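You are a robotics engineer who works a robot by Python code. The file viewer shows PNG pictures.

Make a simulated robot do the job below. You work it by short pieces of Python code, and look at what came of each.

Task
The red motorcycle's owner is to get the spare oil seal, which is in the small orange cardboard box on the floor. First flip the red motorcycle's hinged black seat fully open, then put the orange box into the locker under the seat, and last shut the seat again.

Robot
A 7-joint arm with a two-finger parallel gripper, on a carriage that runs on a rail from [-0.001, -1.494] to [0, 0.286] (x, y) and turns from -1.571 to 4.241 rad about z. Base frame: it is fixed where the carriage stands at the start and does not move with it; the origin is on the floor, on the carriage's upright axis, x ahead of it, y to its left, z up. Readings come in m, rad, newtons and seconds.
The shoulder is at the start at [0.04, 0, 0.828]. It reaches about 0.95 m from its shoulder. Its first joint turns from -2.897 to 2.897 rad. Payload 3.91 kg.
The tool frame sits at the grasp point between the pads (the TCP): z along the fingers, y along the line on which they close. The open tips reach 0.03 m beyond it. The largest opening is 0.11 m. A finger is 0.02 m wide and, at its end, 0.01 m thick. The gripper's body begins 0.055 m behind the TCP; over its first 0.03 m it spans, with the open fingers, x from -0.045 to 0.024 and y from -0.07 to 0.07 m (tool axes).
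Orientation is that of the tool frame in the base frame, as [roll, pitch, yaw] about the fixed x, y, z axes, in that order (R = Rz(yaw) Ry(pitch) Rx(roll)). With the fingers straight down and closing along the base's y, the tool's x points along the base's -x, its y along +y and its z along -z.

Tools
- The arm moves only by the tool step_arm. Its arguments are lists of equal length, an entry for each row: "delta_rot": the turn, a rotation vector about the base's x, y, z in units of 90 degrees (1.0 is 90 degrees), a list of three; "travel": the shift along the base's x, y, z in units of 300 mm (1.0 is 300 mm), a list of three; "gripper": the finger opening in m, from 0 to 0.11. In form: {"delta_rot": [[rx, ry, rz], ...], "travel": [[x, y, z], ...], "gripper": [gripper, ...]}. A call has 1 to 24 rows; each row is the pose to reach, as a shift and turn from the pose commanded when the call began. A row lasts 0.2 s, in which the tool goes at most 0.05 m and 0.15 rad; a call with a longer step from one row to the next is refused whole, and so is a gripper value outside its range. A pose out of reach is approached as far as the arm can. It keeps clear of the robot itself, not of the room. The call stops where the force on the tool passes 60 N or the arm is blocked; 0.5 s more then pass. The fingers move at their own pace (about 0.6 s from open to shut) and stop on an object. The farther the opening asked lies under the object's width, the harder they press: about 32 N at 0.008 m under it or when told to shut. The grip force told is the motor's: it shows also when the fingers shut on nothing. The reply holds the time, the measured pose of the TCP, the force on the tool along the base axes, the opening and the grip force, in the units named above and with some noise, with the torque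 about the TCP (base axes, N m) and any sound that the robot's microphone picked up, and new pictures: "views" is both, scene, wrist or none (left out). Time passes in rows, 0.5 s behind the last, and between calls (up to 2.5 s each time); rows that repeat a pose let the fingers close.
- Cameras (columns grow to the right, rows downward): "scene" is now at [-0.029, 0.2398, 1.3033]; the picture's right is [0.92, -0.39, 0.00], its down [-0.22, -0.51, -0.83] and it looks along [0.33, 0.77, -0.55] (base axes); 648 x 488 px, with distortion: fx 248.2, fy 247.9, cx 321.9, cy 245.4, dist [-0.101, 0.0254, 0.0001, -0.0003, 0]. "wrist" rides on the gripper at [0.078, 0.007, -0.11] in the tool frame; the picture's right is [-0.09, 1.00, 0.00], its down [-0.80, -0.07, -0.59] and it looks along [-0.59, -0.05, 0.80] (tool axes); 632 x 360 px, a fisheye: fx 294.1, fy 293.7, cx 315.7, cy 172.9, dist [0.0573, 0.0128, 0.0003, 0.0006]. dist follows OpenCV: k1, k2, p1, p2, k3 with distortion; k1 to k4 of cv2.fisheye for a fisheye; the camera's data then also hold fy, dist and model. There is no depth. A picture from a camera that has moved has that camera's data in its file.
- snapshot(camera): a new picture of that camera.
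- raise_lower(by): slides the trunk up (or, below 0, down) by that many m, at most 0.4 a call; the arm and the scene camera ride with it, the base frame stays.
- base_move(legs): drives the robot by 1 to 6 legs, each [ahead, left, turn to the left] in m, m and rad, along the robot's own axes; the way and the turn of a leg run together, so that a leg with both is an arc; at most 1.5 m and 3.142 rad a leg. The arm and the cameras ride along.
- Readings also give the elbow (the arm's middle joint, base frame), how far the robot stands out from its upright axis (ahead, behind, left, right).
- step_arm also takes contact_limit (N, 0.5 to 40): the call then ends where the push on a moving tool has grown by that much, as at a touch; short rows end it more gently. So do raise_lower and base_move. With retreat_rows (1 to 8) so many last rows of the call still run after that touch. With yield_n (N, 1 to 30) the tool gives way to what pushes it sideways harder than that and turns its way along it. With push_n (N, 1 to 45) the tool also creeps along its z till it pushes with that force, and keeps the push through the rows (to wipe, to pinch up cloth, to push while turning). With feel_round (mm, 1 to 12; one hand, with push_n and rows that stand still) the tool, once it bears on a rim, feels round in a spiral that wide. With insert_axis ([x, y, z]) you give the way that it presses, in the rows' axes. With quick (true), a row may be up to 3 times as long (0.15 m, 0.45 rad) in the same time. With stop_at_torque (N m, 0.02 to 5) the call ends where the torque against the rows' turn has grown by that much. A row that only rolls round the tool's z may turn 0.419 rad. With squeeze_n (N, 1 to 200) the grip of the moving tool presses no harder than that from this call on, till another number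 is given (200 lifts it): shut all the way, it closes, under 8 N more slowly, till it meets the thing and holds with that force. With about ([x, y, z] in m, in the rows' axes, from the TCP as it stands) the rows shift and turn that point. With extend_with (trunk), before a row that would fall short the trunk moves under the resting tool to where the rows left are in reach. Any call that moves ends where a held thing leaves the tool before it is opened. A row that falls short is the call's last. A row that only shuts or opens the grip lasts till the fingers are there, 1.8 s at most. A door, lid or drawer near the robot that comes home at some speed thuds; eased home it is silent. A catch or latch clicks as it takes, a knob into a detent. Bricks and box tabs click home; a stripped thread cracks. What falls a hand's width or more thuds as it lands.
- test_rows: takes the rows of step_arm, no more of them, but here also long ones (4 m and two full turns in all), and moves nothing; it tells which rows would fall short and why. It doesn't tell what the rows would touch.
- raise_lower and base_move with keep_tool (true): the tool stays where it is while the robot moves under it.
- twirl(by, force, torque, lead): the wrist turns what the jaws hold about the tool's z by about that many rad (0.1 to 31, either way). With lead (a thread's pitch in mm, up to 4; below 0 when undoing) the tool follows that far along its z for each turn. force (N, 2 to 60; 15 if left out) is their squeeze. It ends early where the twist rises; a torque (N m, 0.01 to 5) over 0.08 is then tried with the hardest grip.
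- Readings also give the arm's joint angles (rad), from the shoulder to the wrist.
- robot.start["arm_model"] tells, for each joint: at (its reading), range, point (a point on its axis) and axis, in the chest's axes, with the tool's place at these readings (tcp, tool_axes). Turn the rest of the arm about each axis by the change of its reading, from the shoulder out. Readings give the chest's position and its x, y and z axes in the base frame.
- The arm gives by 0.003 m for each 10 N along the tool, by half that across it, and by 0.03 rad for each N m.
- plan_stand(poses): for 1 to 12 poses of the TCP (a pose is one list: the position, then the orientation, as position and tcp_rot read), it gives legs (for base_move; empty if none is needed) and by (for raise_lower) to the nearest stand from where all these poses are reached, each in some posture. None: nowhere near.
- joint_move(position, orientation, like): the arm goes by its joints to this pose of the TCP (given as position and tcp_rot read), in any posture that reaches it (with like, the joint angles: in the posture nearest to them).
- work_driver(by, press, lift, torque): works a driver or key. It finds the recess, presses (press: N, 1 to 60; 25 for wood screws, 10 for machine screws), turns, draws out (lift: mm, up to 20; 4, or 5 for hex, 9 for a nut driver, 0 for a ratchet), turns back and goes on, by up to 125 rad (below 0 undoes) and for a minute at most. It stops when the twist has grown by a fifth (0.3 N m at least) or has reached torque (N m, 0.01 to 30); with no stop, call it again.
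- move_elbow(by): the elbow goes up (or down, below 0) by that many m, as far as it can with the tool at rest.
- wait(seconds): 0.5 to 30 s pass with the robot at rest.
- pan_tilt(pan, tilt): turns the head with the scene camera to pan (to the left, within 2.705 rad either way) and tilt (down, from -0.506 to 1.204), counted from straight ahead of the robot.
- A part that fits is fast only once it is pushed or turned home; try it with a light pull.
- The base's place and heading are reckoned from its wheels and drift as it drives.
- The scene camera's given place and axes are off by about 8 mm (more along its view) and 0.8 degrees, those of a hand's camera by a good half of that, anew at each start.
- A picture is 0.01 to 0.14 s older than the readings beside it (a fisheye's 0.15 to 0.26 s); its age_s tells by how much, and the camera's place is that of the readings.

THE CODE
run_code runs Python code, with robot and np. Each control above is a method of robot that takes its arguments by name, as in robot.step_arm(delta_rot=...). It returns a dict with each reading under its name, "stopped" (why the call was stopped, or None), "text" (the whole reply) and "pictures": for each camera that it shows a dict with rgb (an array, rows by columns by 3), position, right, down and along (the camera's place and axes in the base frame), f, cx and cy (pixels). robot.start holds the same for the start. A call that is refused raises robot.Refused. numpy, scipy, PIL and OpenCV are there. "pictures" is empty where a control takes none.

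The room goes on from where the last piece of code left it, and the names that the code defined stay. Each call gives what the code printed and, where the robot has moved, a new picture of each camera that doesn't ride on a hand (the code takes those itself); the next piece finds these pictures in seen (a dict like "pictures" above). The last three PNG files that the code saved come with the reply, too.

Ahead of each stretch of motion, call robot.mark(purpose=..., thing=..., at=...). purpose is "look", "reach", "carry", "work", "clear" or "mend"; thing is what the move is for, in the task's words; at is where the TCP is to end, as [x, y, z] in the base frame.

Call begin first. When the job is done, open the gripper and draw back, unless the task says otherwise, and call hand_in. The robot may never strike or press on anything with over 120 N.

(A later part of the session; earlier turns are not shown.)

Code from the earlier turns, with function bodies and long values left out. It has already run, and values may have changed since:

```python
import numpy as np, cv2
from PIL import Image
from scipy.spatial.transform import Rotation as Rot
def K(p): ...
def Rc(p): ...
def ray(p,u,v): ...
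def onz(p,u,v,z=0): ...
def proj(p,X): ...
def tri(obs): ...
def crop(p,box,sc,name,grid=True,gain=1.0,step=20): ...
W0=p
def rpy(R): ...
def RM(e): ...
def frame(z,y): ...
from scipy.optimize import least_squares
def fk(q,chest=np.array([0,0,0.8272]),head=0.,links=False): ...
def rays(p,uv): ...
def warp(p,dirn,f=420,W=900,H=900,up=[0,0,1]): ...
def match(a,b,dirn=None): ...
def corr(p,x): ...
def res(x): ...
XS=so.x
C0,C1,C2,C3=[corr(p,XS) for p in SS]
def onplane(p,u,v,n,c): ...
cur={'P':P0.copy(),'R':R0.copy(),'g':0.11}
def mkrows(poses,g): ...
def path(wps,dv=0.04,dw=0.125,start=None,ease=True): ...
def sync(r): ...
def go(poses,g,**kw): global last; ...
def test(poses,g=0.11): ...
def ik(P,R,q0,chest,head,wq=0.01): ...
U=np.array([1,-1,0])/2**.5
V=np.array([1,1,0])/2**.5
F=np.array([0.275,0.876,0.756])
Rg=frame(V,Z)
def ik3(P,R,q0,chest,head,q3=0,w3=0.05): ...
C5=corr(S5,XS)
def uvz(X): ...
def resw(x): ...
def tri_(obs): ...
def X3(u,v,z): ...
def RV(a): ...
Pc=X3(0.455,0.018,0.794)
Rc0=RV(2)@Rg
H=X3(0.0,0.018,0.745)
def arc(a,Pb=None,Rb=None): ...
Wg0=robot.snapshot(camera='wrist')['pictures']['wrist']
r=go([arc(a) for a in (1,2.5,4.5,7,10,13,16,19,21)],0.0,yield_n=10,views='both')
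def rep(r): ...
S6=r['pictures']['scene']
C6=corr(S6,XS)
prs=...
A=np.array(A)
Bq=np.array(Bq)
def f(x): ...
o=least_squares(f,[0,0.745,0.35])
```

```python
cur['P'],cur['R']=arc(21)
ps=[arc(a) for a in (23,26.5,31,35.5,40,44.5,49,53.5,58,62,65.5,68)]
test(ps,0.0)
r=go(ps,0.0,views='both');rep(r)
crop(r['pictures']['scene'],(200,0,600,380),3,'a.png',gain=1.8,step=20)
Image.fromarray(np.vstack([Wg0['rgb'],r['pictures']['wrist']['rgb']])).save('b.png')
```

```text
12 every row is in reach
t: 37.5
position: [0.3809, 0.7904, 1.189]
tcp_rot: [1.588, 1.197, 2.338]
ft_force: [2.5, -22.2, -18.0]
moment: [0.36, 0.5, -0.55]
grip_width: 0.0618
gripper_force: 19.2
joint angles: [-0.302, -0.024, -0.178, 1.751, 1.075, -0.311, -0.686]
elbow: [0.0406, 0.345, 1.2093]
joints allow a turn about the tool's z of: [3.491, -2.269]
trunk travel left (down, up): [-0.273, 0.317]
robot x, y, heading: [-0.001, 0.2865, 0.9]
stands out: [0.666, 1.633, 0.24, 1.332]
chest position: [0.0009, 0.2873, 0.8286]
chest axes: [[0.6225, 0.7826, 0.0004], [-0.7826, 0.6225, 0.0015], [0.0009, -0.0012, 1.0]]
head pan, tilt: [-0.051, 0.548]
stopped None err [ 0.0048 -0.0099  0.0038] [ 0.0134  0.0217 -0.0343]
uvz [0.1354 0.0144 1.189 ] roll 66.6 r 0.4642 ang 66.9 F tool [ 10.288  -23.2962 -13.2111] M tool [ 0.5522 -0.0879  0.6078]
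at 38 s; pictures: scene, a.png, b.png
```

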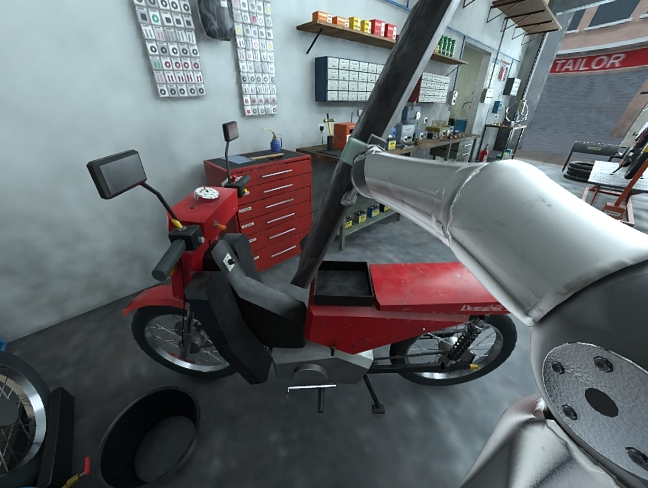

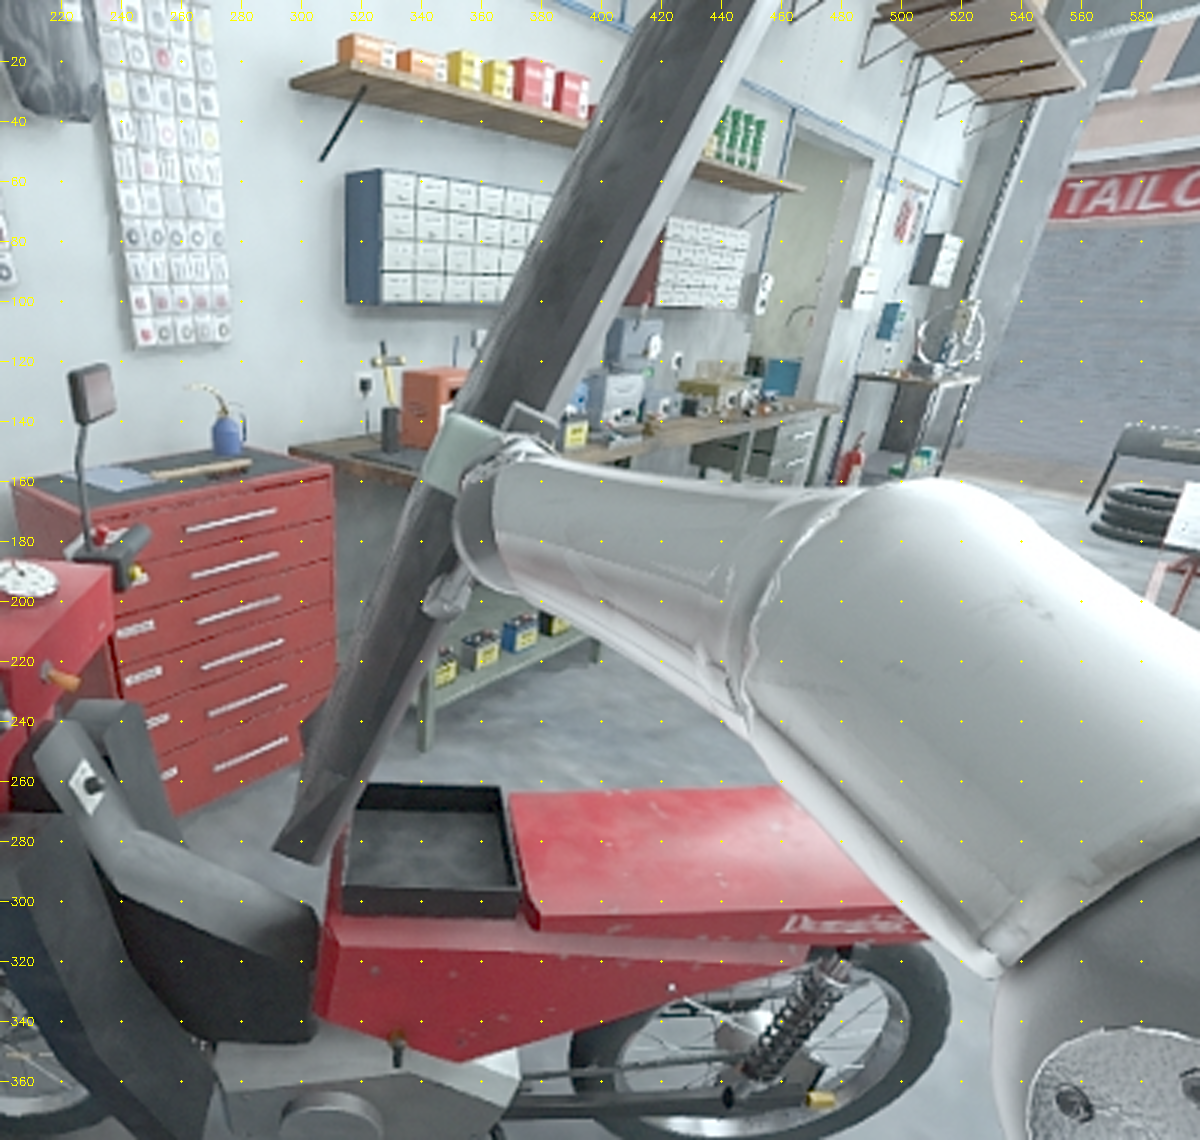

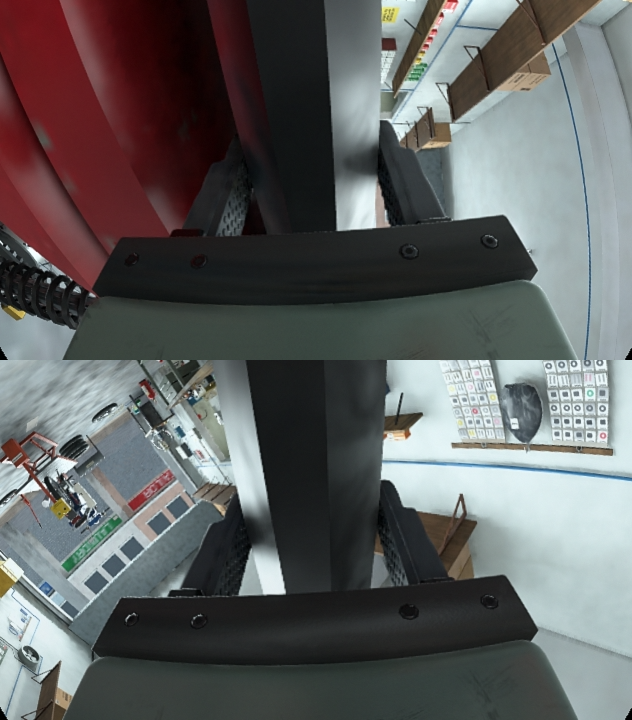

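```python
S7=r['pictures']['scene']
P67=np.array(r['position']);R67=RM(r['tcp_rot'])
Vh=Rot.from_euler('z',np.radians(0.8)).apply(V)
def RH(a): return Rot.from_rotvec(-Vh*np.radians(a)).as_matrix()
H=X3(-0.010,0.012,0.744)
def arc2(a): return (H+RH(a)@(Pc-H),RH(a)@Rc0)
for a in (20,66,67,90,100): print(a,uvz(arc2(a)[0]))
a0=65.9
off0=cur['P']-arc2(a0)[0];print(off0)
ps=[]
for i,a in enumerate(np.arange(a0+3,a0+46,3)):
    P,R=arc2(a);w=min(1,(i+1)/3)
    o=RH(a-a0)@off0; o_t=R[:,1]*(o@R[:,1])
    ps.append((P+o_t*(1-0.3*w)+(o-o_t)*(1-0.6*w)+R[:,0]*0.003*w,RH(1.0)@R))
test(ps,0.0)
r=go(ps,0.0,contact_limit=10,views='both');rep(r)
crop(r['pictures']['scene'],(150,0,550,380),3,'a.png',gain=1.8,step=20)
Image.fromarray(np.vstack([Wg0['rgb'],r['pictures']['wrist']['rgb']])).save('b.png')
```

```text
20 [0.4099 0.0174 0.95  ]
66 [0.1335 0.0135 1.1892]
67 [0.1257 0.0134 1.1916]
90 [-0.06    0.0108  1.209 ]
100 [-0.14    0.0097  1.1933]
[-0.0034  0.0097 -0.0037]
15 every row is in reach
t: 42.0
position: [0.3225, 0.8467, 1.2093]
tcp_rot: [1.562, 1.349, 2.322]
ft_force: [0.2, -7.6, -20.4]
moment: [0.06, 0.42, 0.11]
grip_width: 0.061
gripper_force: 19.1
joint angles: [-0.386, 0.035, -0.084, 1.632, 1.368, -0.452, -1.124]
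elbow: [0.0418, 0.3672, 1.2072]
joints allow a turn about the tool's z of: [4.014, -1.92]
trunk travel left (down, up): [-0.273, 0.317]
robot x, y, heading: [-0.001, 0.2867, 0.902]
stands out: [0.673, 1.634, 0.242, 1.331]
chest position: [0.0012, 0.2889, 0.8271]
chest axes: [[0.6218, 0.7832, -0.0006], [-0.7832, 0.6218, 0.0004], [0.0006, 0.0002, 1.0]]
head pan, tilt: [-0.051, 0.548]
stopped in row 5: the force on the tool changed by as much as was asked; the commanded pose now lies on the row's line, as far along as the tool got
stopped stopped in row 5: the force on the tool changed by as much as was asked; the commanded pose now lies on the row's line, as far along as the tool got err [ 0.1992 -0.1957  0.0559] [ 0.4458  0.4579 -0.0385]
uvz [0.0543 0.0129 1.2093] roll 75.3 r 0.4697 ang 76.0 F tool [18.6483 -9.9946 -5.1291] M tool [-0.0488  0.2808  0.333 ]
at 42 s; pictures: scene, a.png, b.png
```

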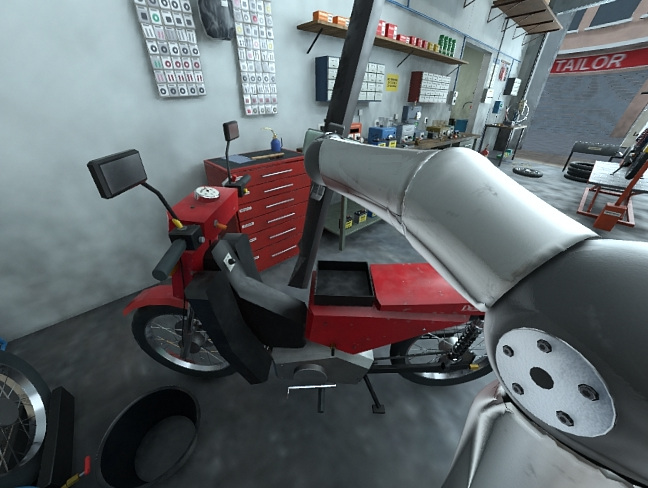

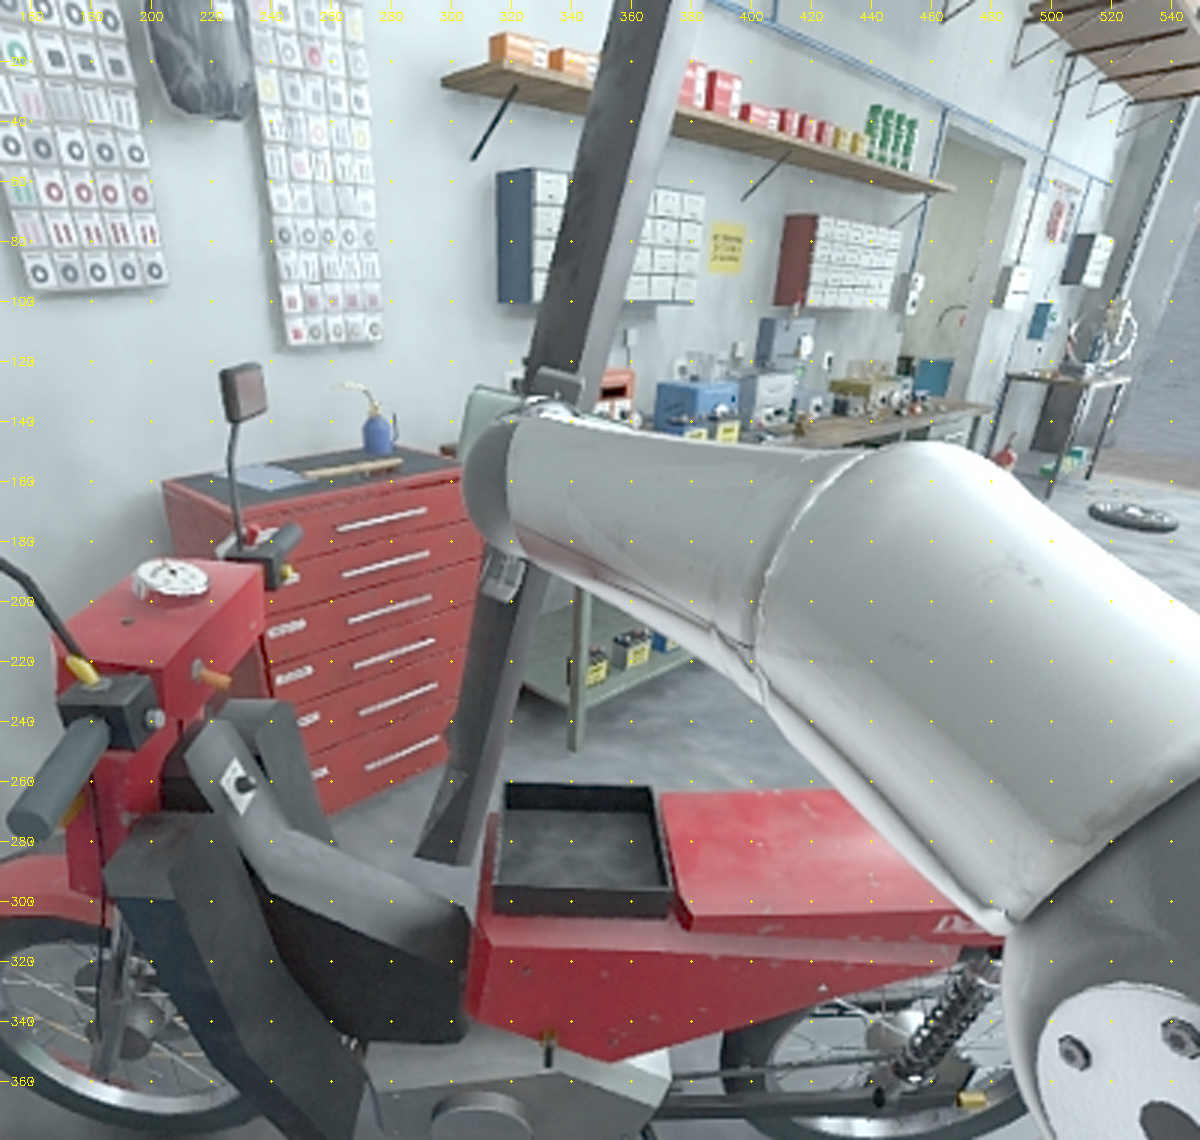

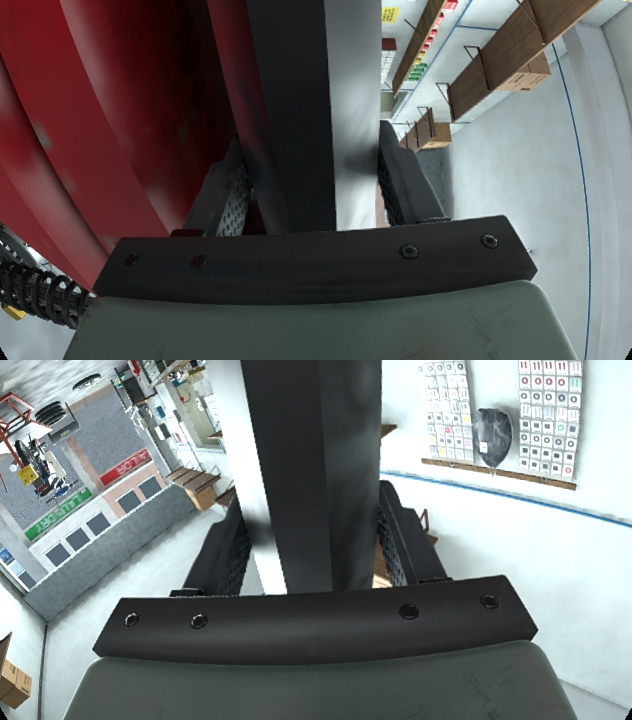

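```python
def relarc(angs,relief=np.zeros(3),drot=np.zeros(3),nrel=1):
    P,R=cur['P'],cur['R'];o=[]
    for i,a in enumerate(angs):
        w=min(1,(i+1)/nrel)
        o.append((H+RH(a)@(P+R@relief*w-H),RH(a)@R@Rot.from_rotvec(drot*w).as_matrix()))
    return o
H=X3(-0.012,0.012,0.744)
r=go(relarc([0.3,0.7],np.array([0.004,0,-0.0015]),nrel=2),0.0);rep(r);sync(r)
if abs((cur['R'].T@np.array(r['ft_force']))[1])<26:
    r=go(relarc(np.arange(1.5,36.1,1.5)),0.0,contact_limit=15,yield_n=8,views='both');rep(r)
    crop(r['pictures']['scene'],(150,0,550,380),3,'a.png',gain=1.8,step=20)
```

```text
t: 42.6
position: [0.3225, 0.8467, 1.2092]
tcp_rot: [1.538, 1.35, 2.298]
ft_force: [9.0, -11.3, -15.8]
moment: [0.29, 0.5, 0.46]
grip_width: 0.061
gripper_force: 19.9
joint angles: [-0.389, 0.037, -0.082, 1.634, 1.351, -0.456, -1.11]
elbow: [0.0418, 0.3672, 1.2072]
joints allow a turn about the tool's z of: [4.014, -1.92]
trunk travel left (down, up): [-0.273, 0.317]
robot x, y, heading: [-0.0009, 0.2864, 0.9]
stands out: [0.673, 1.632, 0.241, 1.333]
chest position: [0.0007, 0.2892, 0.8276]
chest axes: [[0.6229, 0.7823, -0.0006], [-0.7823, 0.6229, 0.0012], [0.0013, -0.0003, 1.0]]
head pan, tilt: [-0.051, 0.548]
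stopped None err [ 0.0057 -0.0035  0.003 ] [ 0.0113  0.0042 -0.0006]
uvz [0.0543 0.0129 1.2092] roll 75.4 r 0.4699 ang 75.8 F tool [ 12.2574 -17.4994  -1.3633] M tool [-0.4093  0.2589  0.5578]
t: 43.8
position: [0.3229, 0.8482, 1.2095]
tcp_rot: [1.606, 1.347, 2.348]
ft_force: [3.7, -5.1, -20.4]
moment: [0.32, 0.41, 0.26]
grip_width: 0.0612
gripper_force: 17.1
joint angles: [-0.387, 0.04, -0.079, 1.618, 1.415, -0.473, -1.168]
elbow: [0.0404, 0.3684, 1.2062]
joints allow a turn about the tool's z of: [4.014, -1.745]
trunk travel left (down, up): [-0.273, 0.317]
robot x, y, heading: [-0.001, 0.2868, 0.902]
stands out: [0.675, 1.635, 0.242, 1.33]
chest position: [0.0008, 0.2892, 0.8279]
chest axes: [[0.6215, 0.7834, -0.0008], [-0.7834, 0.6215, 0.0003], [0.0008, 0.0004, 1.0]]
head pan, tilt: [-0.051, 0.548]
stopped in row 2: the force on the tool changed by as much as was asked; the commanded pose now lies on the row's line, as far along as the tool got
stopped stopped in row 2: the force on the tool changed by as much as was asked; the commanded pose now lies on the row's line, as far along as the tool got err [ 0.2055 -0.198   0.0502] [ 0.434   0.4595 -0.0205]
uvz [0.0535 0.0142 1.2095] roll 75.2 r 0.4701 ang 75.9 F tool [ 18.5085 -10.629   -0.5652] M tool [-0.2385  0.1419  0.511 ]
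at 44 s; pictures: scene, a.png
```

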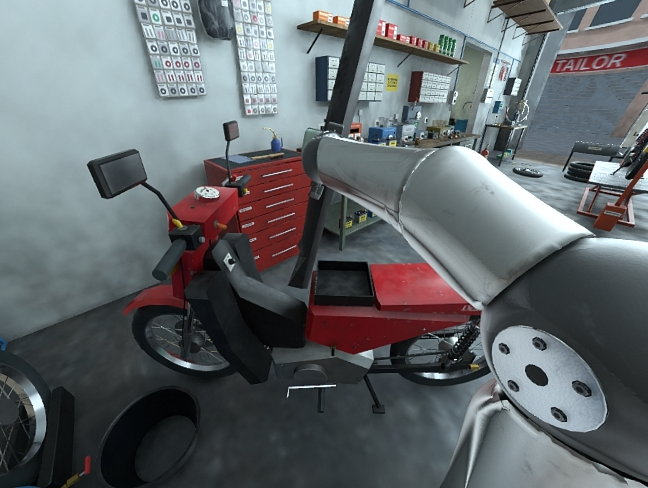

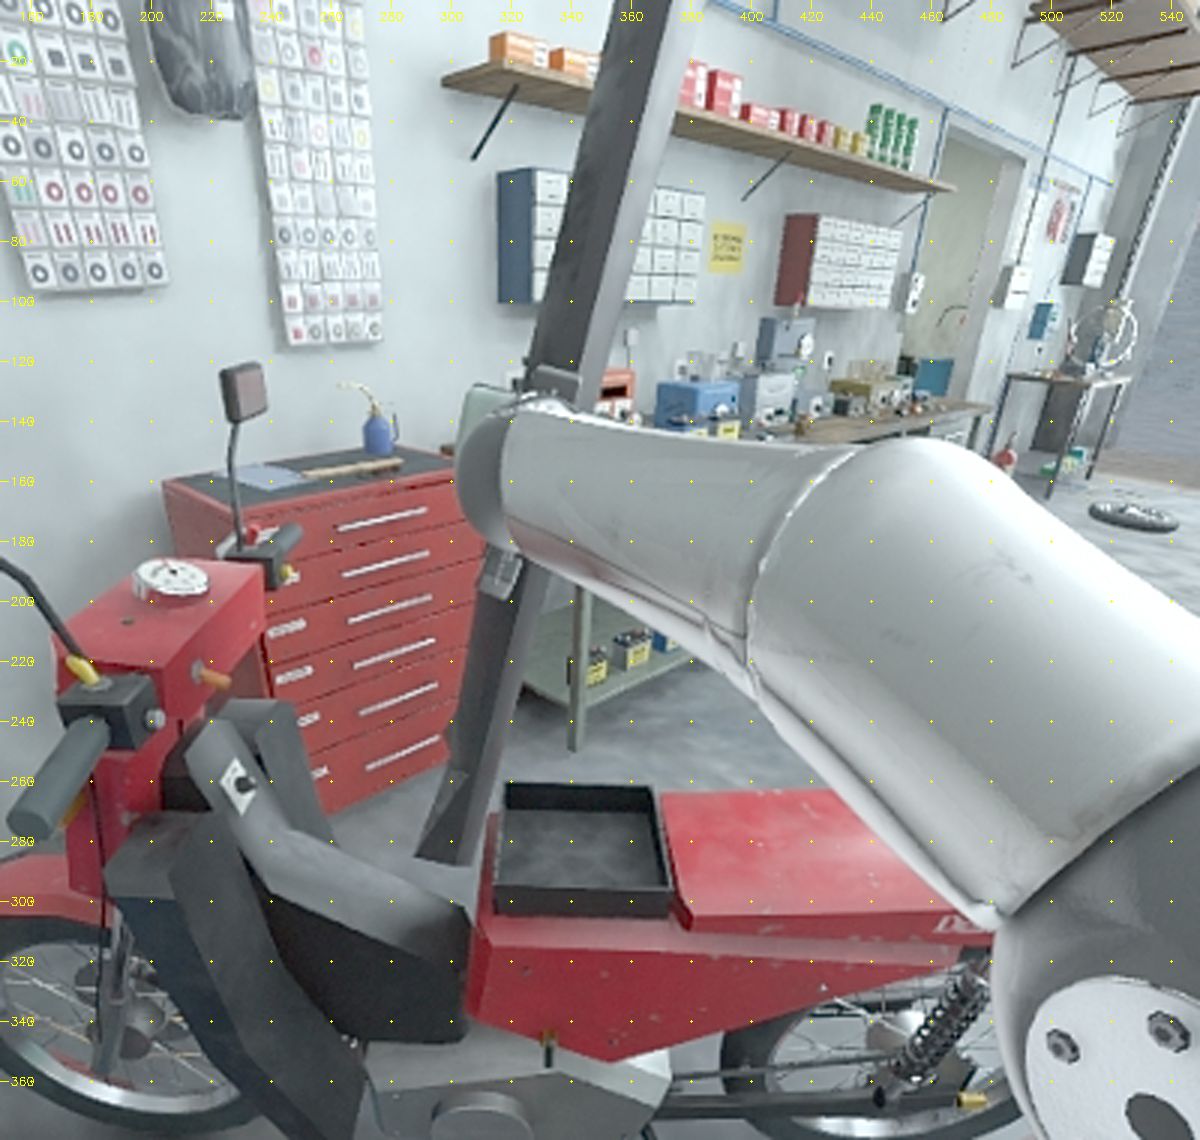

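```python
S8=r['pictures']['scene'];Popen=np.array(r['position']);Ropen=RM(r['tcp_rot']);qopen=np.array(r['joint angles'])
robot.mark(purpose='clear',thing="red motorcycle's black seat",at=[float(a) for a in Popen-0.1*V])
r=go([(cur['P'],cur['R'])],0.088,views='both');rep(r);sync(r)
S9=r['pictures']['scene']
Image.fromarray(np.hstack([S8['rgb'][:330,250:450],S9['rgb'][:330,250:450]])).resize((1200,990)).save('a.png')
Image.fromarray(r['pictures']['wrist']['rgb']).save('b.png')
```

```text
t: 45.3
position: [0.3223, 0.8461, 1.2106]
tcp_rot: [1.594, 1.347, 2.335]
ft_force: [0.8, 0.6, 0.0]
mean force: [0.17, -0.17, -5.24]
moment: [0.02, 0.02, -0.01]
grip_width: 0.0883
gripper_force: 0.1
joint angles: [-0.386, 0.04, -0.077, 1.62, 1.412, -0.475, -1.162]
elbow: [0.0409, 0.3704, 1.2055]
joints allow a turn about the tool's z of: [4.014, -1.745]
trunk travel left (down, up): [-0.273, 0.317]
robot x, y, heading: [-0.001, 0.2865, 0.9]
stands out: [0.676, 1.633, 0.242, 1.332]
chest position: [-0.001, 0.2881, 0.8269]
chest axes: [[0.6224, 0.7827, 0.0], [-0.7827, 0.6224, 0.0], [0.0, 0.0, 1.0]]
head pan, tilt: [-0.051, 0.548]
stopped None err [-0.0006 -0.0021  0.0011] [ 0.0019 -0.0019 -0.0013]
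uvz [0.0546 0.0123 1.2106] roll 75.2 r 0.4713 ang 75.8 F tool [-0.0267 -0.0943  0.9952] M tool [ 0.0099 -0.001   0.0283]
at 45 s; pictures: scene, a.png, b.png
```

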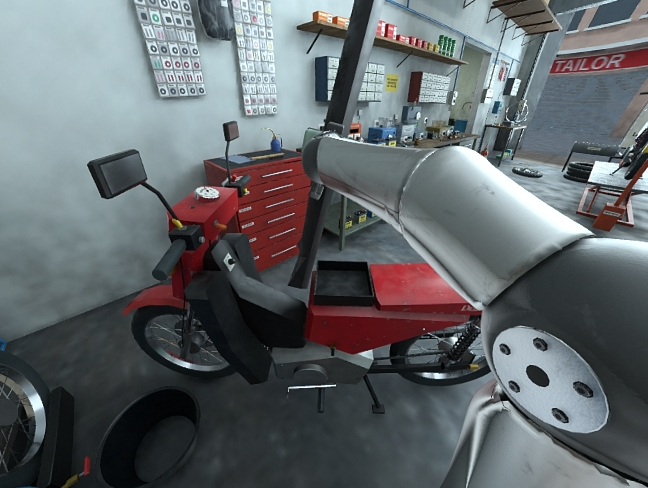

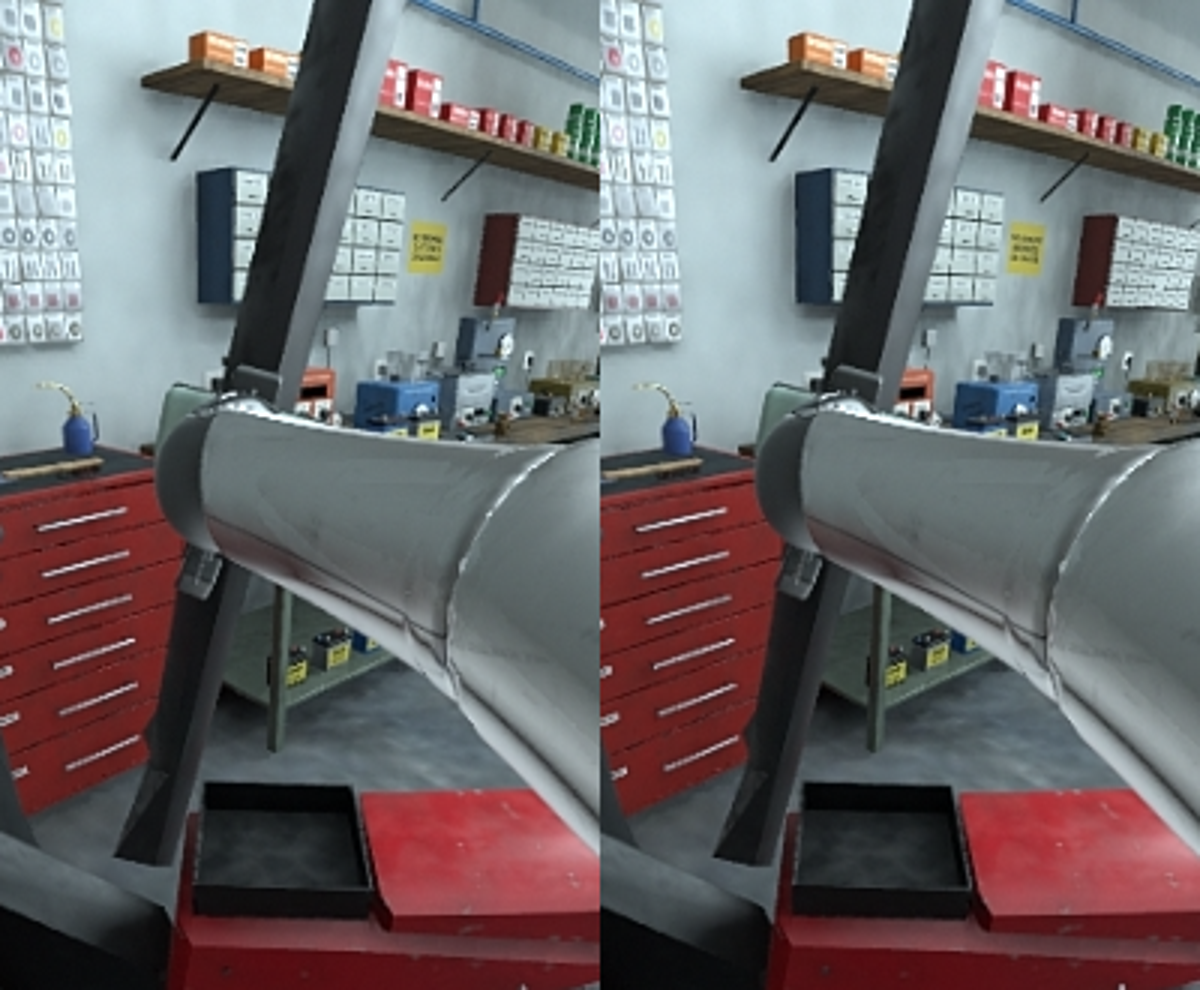

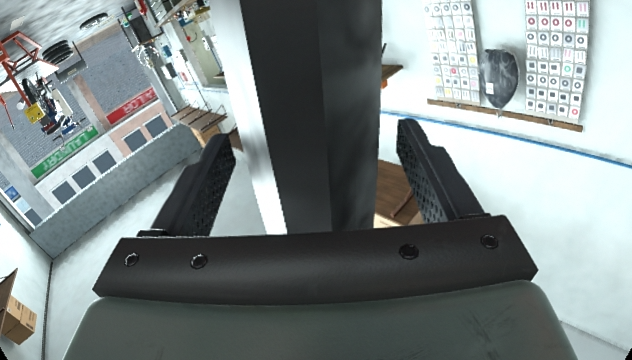

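```python
robot.mark(purpose='work',thing="red motorcycle's black seat",at=[float(a) for a in relarc([2])[0][0]])
Prel,Rrel=cur['P'].copy(),cur['R'].copy()
r=go(relarc([1.0,2.0]+list(np.arange(2.45,11,0.45))),0.088,contact_limit=40,views='both');rep(r)
S10=r['pictures']['scene']
Image.fromarray(np.hstack([S9['rgb'][:330,250:450],S10['rgb'][:330,250:450]])).resize((1200,990)).save('a.png')
```

```text
t: 47.9
position: [0.3135, 0.8575, 1.2089]
tcp_rot: [1.557, 1.408, 2.253]
ft_force: [6.2, -9.1, -1.8]
moment: [0.13, 0.08, -0.07]
grip_width: 0.0895
gripper_force: 6.0
joint angles: [-0.41, 0.075, -0.052, 1.587, 1.428, -0.567, -1.237]
elbow: [0.0445, 0.3819, 1.2049]
joints allow a turn about the tool's z of: [4.189, -1.745]
trunk travel left (down, up): [-0.273, 0.317]
robot x, y, heading: [-0.001, 0.2868, 0.902]
stands out: [0.682, 1.635, 0.241, 1.33]
chest position: [-0.0005, 0.2879, 0.827]
chest axes: [[0.6214, 0.7835, 0.0001], [-0.7835, 0.6214, 0.001], [0.0007, -0.0007, 1.0]]
head pan, tilt: [-0.051, 0.548]
stopped in row 9: the force on the tool changed by as much as was asked; the commanded pose now lies on the row's line, as far along as the tool got
stopped stopped in row 9: the force on the tool changed by as much as was asked; the commanded pose now lies on the row's line, as far along as the tool got err [ 0.0533 -0.0489 -0.006 ] [ 0.0903  0.0834 -0.0453]
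uvz [0.0403 0.0141 1.2089] roll 78.6 r 0.4678 ang 77.5 F tool [ -0.0022 -11.1053  -1.0786] M tool [ 0.0659 -0.033   0.1509]
at 48 s; pictures: scene, a.png
```

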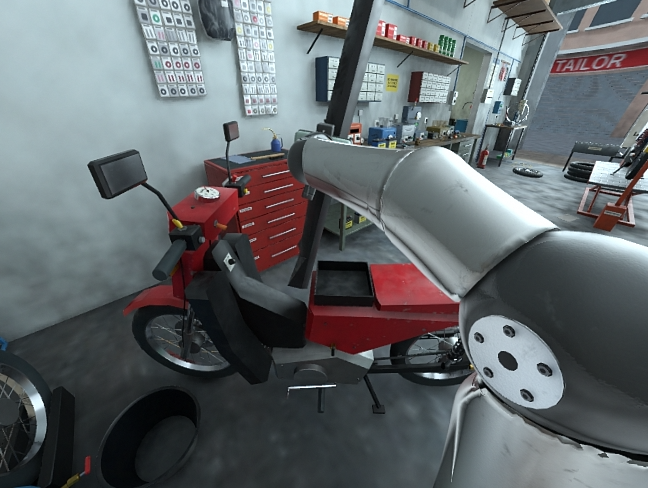

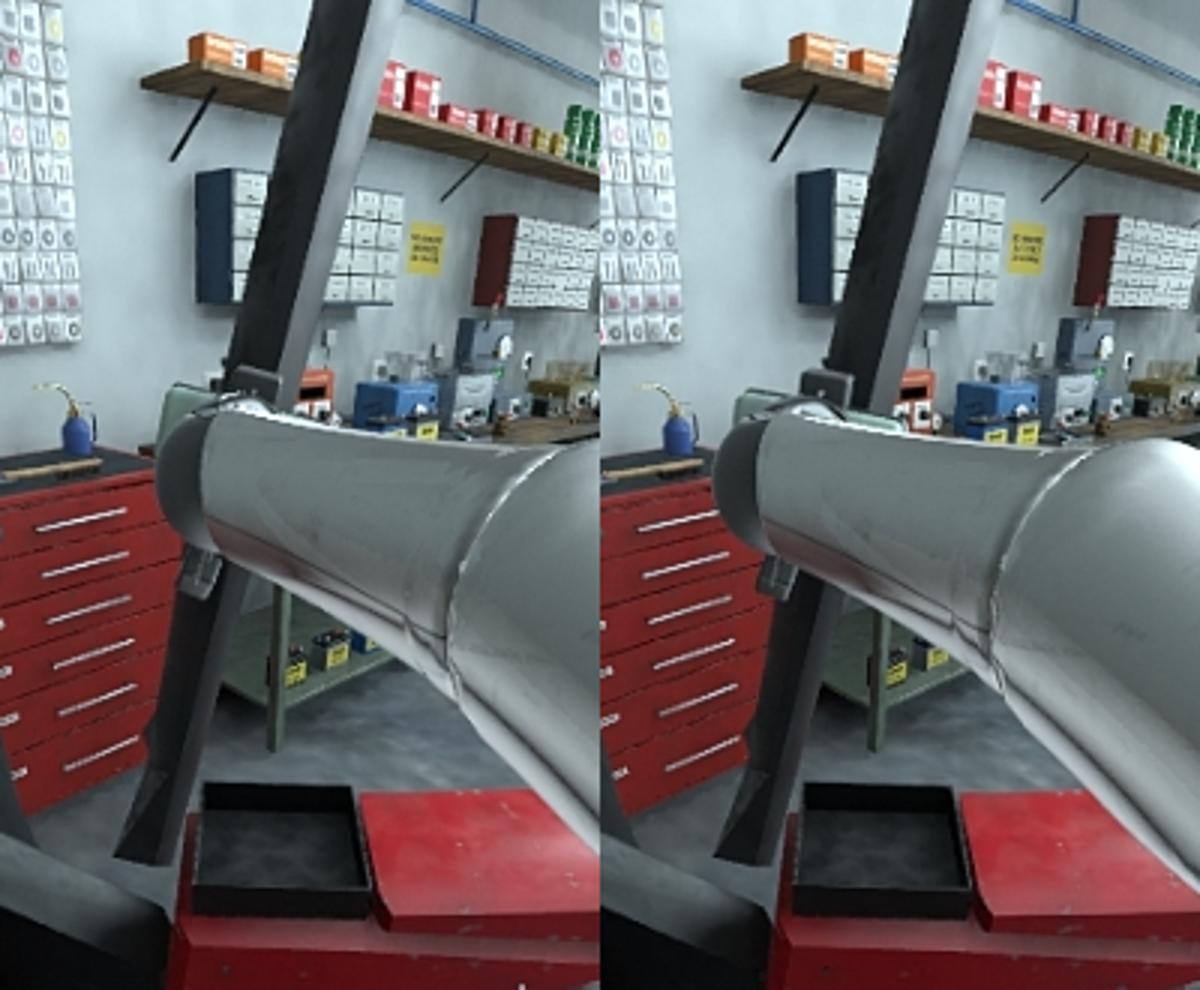

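```python
for c,L in ((C1,[(348.8,243),(355.6,238.4),(363,246),(356.7,250.6)]),(C0,[(136.5,450),(139.5,438.9),(156.9,434.1),(154.5,445)])):
    Q=np.array([onz(c,u,v,0.035) for u,v in L]);d=(Q[0]+Q[1]-Q[2]-Q[3])/2;print(Q,Q.mean(0),np.linalg.norm(d),np.degrees(np.arctan2(d[1],d[0])),np.linalg.norm(Q[0]-Q[1]))
for k,v in {'shield bottom':[(C5,252,384),(C1,497,301),(W0,507,61)],'peg':[(C5,320,412),(W0,429,83)]}.items():
    X,e=tri(v);print(k,X,np.hypot(X[0],X[1]-0.288),np.abs(e).max())
X=onplane(C5,205,299,V,F@V-0.12);print('shield top',X,np.hypot(X[0],X[1]-0.288))
print('bottle cap',tri([(C0,219,414),(C1,397.7,281.3)]),onz(C1,387,292,0))
print('mat',[onz(C1,*p,0) for p in [(374,243),(389,262),(346,285.5)]])
print('rag',onz(C1,329,267,0.02),'red',onz(C1,376,296,0.02))
def toolR(b,p):
    b,p=np.radians([b,p]);z=np.array([np.cos(b)*np.cos(p),np.sin(b)*np.cos(p),-np.sin(p)])
    return frame(z,[np.sin(b),-np.cos(b),0])
print(toolR(45,0),Ropen)
cb=np.array([-0.001,0.288,0.555])
for b in (140,150,160,170):
  for pch in (38,45):
    R=toolR(b,pch);P=np.array([-0.587,0.835,0.031])-0.012*np.r_[R[:2,2]/np.linalg.norm(R[:2,2]),0]
    Wc=P-0.205*R[:,2];hd=np.arctan2(Wc[1]-cb[1],Wc[0]-cb[0]);shp=cb+0.04*np.array([np.cos(hd),np.sin(hd),0])
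    q,e1,e2=ik3(P,R,np.array([0,1.8,0,0.7,1.2,0.4,-1.2]),cb,hd);print(b,pch,round(hd,3),round(np.linalg.norm(Wc-shp),4),q,round(e1,4),round(e2,3))
```

```text
[[-0.6301  0.8171  0.035 ]
 [-0.6284  0.8709  0.035 ]
 [-0.5619  0.8675  0.035 ]
 [-0.5626  0.8171  0.035 ]] [-0.5958  0.8432  0.035 ] 0.06698155315585518 178.54178786172096 0.05376727753873274
[[-0.6343  0.8309  0.035 ]
 [-0.6288  0.8716  0.035 ]
 [-0.5579  0.8643  0.035 ]
 [-0.5638  0.8228  0.035 ]] [-0.5962  0.8474  0.035 ] 0.07109258696401569 173.76242592436037 0.04104036448635437
shield bottom [0.0547 0.9054 0.4055] 0.6197945112623486 10.2
peg [0.1992 0.7492 0.2235] 0.5023668395512448 0.2
shield top [-0.016   0.9973  0.8079] 0.7095085186278162
bottle cap (array([-0.2682,  0.8043,  0.1314]), [array([0.2, 0.1]), array([ 0. , -0.2])]) [-0.2793  0.7815  0.    ]
mat [array([-0.5472,  0.9542,  0.    ]), array([-0.399 ,  0.9277,  0.    ]), array([-0.4504,  0.6352,  0.    ])]
rag [-0.5888  0.6297  0.02  ] red [-0.2992  0.7103  0.02  ]
[[ 0.      0.7071  0.7071]
 [ 0.     -0.7071  0.7071]
 [ 1.      0.     -0.    ]] [[-0.1556 -0.6583  0.7365]
 [ 0.1582  0.7194  0.6764]
 [-0.9751  0.2218 -0.0078]]
140 38 2.376 0.7102 [-0.1013  1.7868 -0.241   0.7968  2.8623  0.3621  0.4998] 0.0012 0.021
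140 45 2.378 0.7139 [-0.0032  1.7543 -0.0076  0.7736  2.8623  0.1776  0.237 ] 0.0 0.0
150 38 2.329 0.7147 [0.0029 1.7886 0.0065 0.7659 2.4771 0.3719 0.4414] 0.0 0.0
150 45 2.336 0.7179 [0.003  1.77   0.0072 0.7339 2.1351 0.2325 0.7839] 0.0 0.0
160 38 2.285 0.7245 [0.0018 1.8302 0.0049 0.6615 1.9976 0.4332 0.7705] 0.0 0.0
160 45 2.297 0.7267 [0.0007 1.811  0.0021 0.6341 1.6388 0.3427 1.1314] 0.0 0.0
170 38 2.247 0.7391 [0.0003 1.9295 0.0014 0.4307 1.5444 0.546  1.1051] 0.0 0.0
170 45 2.264 0.7399 [-0.0003  1.9091 -0.0011  0.4099  1.2525  0.5029  1.3915] 0.0 0.0
at 48 s; pictures: none, as the robot has not moved
```

```python
def toolR(b,p):
    b,p=np.radians([b,p]);z=np.array([np.cos(b)*np.cos(p),np.sin(b)*np.cos(p),-np.sin(p)])
    return frame(z,[-np.sin(b),np.cos(b),0])
c1=np.array([-0.001,0.288,0.8272])
Pback=Prel-0.10*V
Rt=toolR(82,42);Wt=c1+np.array([0.37*np.cos(0.9),0.37*np.sin(0.9),0.10]);Pt=Wt+0.205*Rt[:,2]
qb,_,_=ik3(Pback,Rrel,qopen,c1,0.9)
qt,e1,e2=ik3(Pt,Rt,np.array([0,0.2,0,2.3,1.5,0.4,-1.3]),c1,0.9);print(qb,qt,e1,Pt,np.linalg.norm((Pt-c1)[:2]))
for a in np.linspace(0,1,7):
    P,R,L=fk(qb+(qt-qb)*a,c1,0.9,True);print(uvz(P+0.03*R[:,2]),L[3])
ps=path([(Prel-0.03*V,Rrel),(Pback,Rrel)],dv=0.035);test(ps)
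robot.mark(purpose='clear',thing="red motorcycle's black seat",at=[float(a) for a in Pback])
r=go(ps,0.10)
```

```text
[-0.4342 -0.1916  0.      1.8554  1.4429 -0.5981 -1.1893] [-0.0004  0.1392 -0.0005  2.3827  1.9098  0.4108 -2.3127] 4.133487862564998e-06 [0.2502 0.7287 0.79  ] 0.5072580942537538
[ 0.0559 -0.0577  1.2104] [0.0156 0.2851 1.2075]
[ 0.0492 -0.0345  1.1162] [0.0196 0.3058 1.2088]
[ 0.0496 -0.0273  1.0254] [0.0264 0.3257 1.209 ]
[ 0.0542 -0.0342  0.9427] [0.0361 0.3444 1.2081]
[ 0.0605 -0.052   0.8715] [0.0484 0.3615 1.206 ]
[ 0.067  -0.0765  0.8137] [0.0631 0.3768 1.2027]
[ 0.0732 -0.1039  0.77  ] [0.0799 0.39   1.1983]
5 every row is in reach
t: 50.0
position: [0.2465, 0.7801, 1.2091]
tcp_rot: [1.578, 1.357, 2.329]
ft_force: [-0.1, 0.3, 0.1]
moment: [-0.03, -0.03, -0.02]
grip_width: 0.1006
gripper_force: 0.1
joint angles: [-0.44, -0.185, 0.01, 1.859, 1.426, -0.604, -1.178]
elbow: [0.0165, 0.2883, 1.2076]
joints allow a turn about the tool's z of: [4.189, -1.745]
trunk travel left (down, up): [-0.273, 0.317]
robot x, y, heading: [-0.001, 0.2865, 0.9]
stands out: [0.578, 1.633, 0.242, 1.332]
chest position: [-0.001, 0.2881, 0.8269]
chest axes: [[0.6224, 0.7827, 0.0], [-0.7827, 0.6224, 0.0], [0.0, 0.0, 1.0]]
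head pan, tilt: [-0.051, 0.548]
stopped None err [-0.0051  0.0047 -0.0015] [-0.0048 -0.0094  0.0096]
at 50 s; pictures: scene
```

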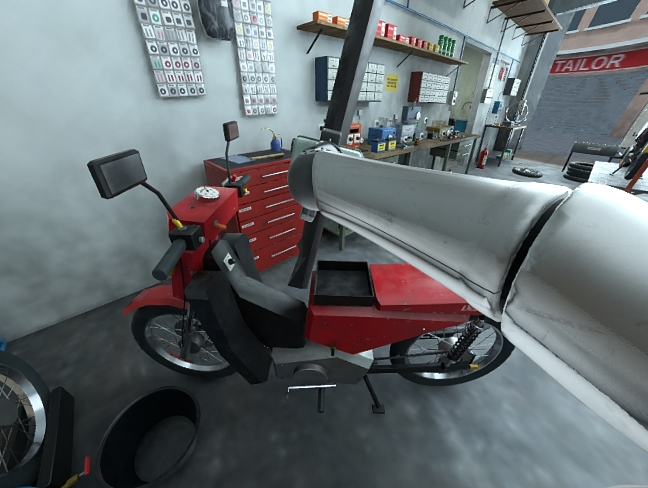

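```python
sync(r);qb=np.array(r['joint angles'])
def minv(P,R): return max(uvz(P+R@[0,y,0.03])[1] for y in (-0.065,0.065))
for rw,zw,b,pch in [(0.33,0.12,80,42),(0.30,0.20,80,35),(0.31,0.18,80,45),(0.29,0.22,80,42)]:
    Rt=toolR(b,pch);Wt=c1+np.array([rw*np.cos(0.9),rw*np.sin(0.9),zw]);Pt=Wt+0.205*Rt[:,2]
    qt,e1,e2=ik3(Pt,Rt,np.array([0,0.2,0,2.3,1.5,0.4,-1.3]),c1,0.9)
    print(Pt,qt,round(e1,4),[round(minv(*fk(qb+(qt-qb)*a,c1,0.9)),3) for a in np.linspace(0,1,7)])
    test(path([(Pt,Rt)]))
```

```text
[0.2306 0.6965 0.81  ] [ 0.0001  0.0009 -0.      2.4758  1.8494  0.3771 -2.2171] 0.0 [np.float64(-0.056), np.float64(-0.04), np.float64(-0.032), np.float64(-0.036), np.float64(-0.051), np.float64(-0.075), np.float64(-0.103)]
12 every row is in reach
[0.2146 0.6884 0.9096] [-0.0001 -0.2443 -0.0001  2.4335  1.4434  0.4042 -1.7337] 0.0 [np.float64(-0.056), np.float64(-0.049), np.float64(-0.046), np.float64(-0.051), np.float64(-0.065), np.float64(-0.088), np.float64(-0.118)]
9 every row is in reach
[0.2169 0.6736 0.8622] [ 0.0002 -0.1812  0.0002  2.444   1.1573  0.3766 -1.4957] 0.0 [np.float64(-0.056), np.float64(-0.046), np.float64(-0.04), np.float64(-0.044), np.float64(-0.06), np.float64(-0.089), np.float64(-0.13)]
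11 every row is in reach
[0.2057 0.6652 0.91  ] [ 0.0012 -0.3038  0.001   2.4184  0.9861  0.4388 -1.2871] 0.0 [np.float64(-0.056), np.float64(-0.051), np.float64(-0.048), np.float64(-0.055), np.float64(-0.073), np.float64(-0.102), np.float64(-0.143)]
10 every row is in reach
at 50 s; pictures: scene
```

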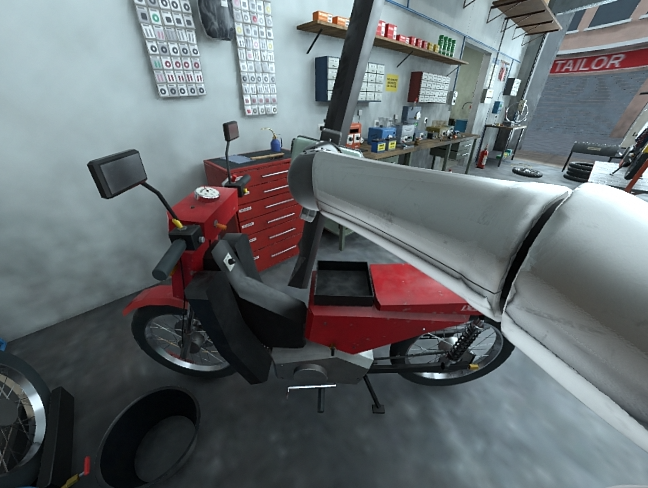

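```python
Rt=toolR(80,45);Pt=c1+np.array([0.31*np.cos(0.9),0.31*np.sin(0.9),0.18])+0.205*Rt[:,2]
robot.mark(purpose='reach',thing='small orange cardboard box',at=[-0.58,0.84,0.03])
r=go(path([(Pt,Rt)]),0.10)
if not r['stopped'] and np.linalg.norm((np.array(r['elbow'])-c1)[:2])<0.4:
    S11=robot.snapshot(camera='scene')['pictures']['scene']
    r=robot.base_move(legs=[[0,0,1.39]]);print(r['text'],r['stopped']);S12=r['pictures']['scene']
    if not r['stopped']:
        r=robot.raise_lower(by=-0.273);print(r['text'],r['stopped'])
    sync(r);last=r
    S13=robot.snapshot(camera='scene')['pictures']['scene'];W4=robot.snapshot(camera='wrist')['pictures']['wrist']
    crop(S13,(0,0,648,488),2,'a.png',gain=1.3,step=50);crop(W4,(0,0,632,360),2,'b.png',gain=1.3,step=50)
```

```text
t: 52.8
position: [0.2179, 0.6729, 0.8612]
tcp_rot: [-3.139, 0.784, -1.747]
ft_force: [-0.3, -0.4, -0.1]
moment: [-0.01, 0.01, -0.04]
grip_width: 0.1006
gripper_force: 0.0
joint angles: [-1.381, -0.539, -1.094, 2.443, 2.162, -0.286, -2.62]
elbow: [0.1671, 0.206, 1.1623]
joints allow a turn about the tool's z of: [6.283, -0.698]
trunk travel left (down, up): [-0.273, 0.317]
robot x, y, heading: [-0.0009, 0.2865, 0.9]
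stands out: [0.49, 1.633, 0.242, 1.332]
chest position: [-0.0, 0.2878, 0.8278]
chest axes: [[0.6224, 0.7827, 0.0], [-0.7827, 0.6224, 0.0], [0.0, 0.0, 1.0]]
head pan, tilt: [-0.051, 0.548]
stopped None err [ 0.001  -0.0007 -0.001 ] [-0.0017 -0.0016 -0.0035]
t: 56.4
position: [-0.3369, 0.5755, 0.8624]
tcp_rot: [-3.14, 0.785, -0.365]
ft_force: [0.2, 0.0, -0.2]
moment: [-0.02, -0.03, 0.02]
grip_width: 0.1006
gripper_force: 0.0
joint angles: [-1.381, -0.538, -1.093, 2.443, 2.162, -0.286, -2.618]
elbow: [0.1112, 0.439, 1.162]
trunk travel left (down, up): [-0.272, 0.318]
robot x, y, heading: [-0.0017, 0.287, 2.283]
stands out: [0.491, 1.588, 1.388, 0.258]
chest position: [-0.0001, 0.2878, 0.8278]
chest axes: [[-0.6518, 0.7584, 0.0], [-0.7584, -0.6518, 0.0], [0.0, 0.0, 1.0]]
head pan, tilt: [-0.051, 0.548] None
t: 60.2
position: [-0.3373, 0.5766, 0.592]
tcp_rot: [-3.139, 0.786, -0.37]
ft_force: [0.1, -0.6, -0.1]
moment: [-0.02, -0.01, 0.03]
grip_width: 0.1006
gripper_force: 0.1
joint angles: [-1.381, -0.538, -1.093, 2.442, 2.168, -0.288, -2.623]
elbow: [0.1151, 0.4382, 0.8882]
trunk travel left (down, up): [0.0, 0.59]
robot x, y, heading: [-0.0017, 0.287, 2.281]
stands out: [0.491, 1.589, 1.387, 0.258]
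chest position: [0.0013, 0.2881, 0.5543]
chest axes: [[-0.6509, 0.7591, 0.0], [-0.7591, -0.6509, 0.0], [0.0, 0.0, 1.0]]
head pan, tilt: [-0.051, 0.548] None
at 60 s; pictures: scene, a.png, b.png
```

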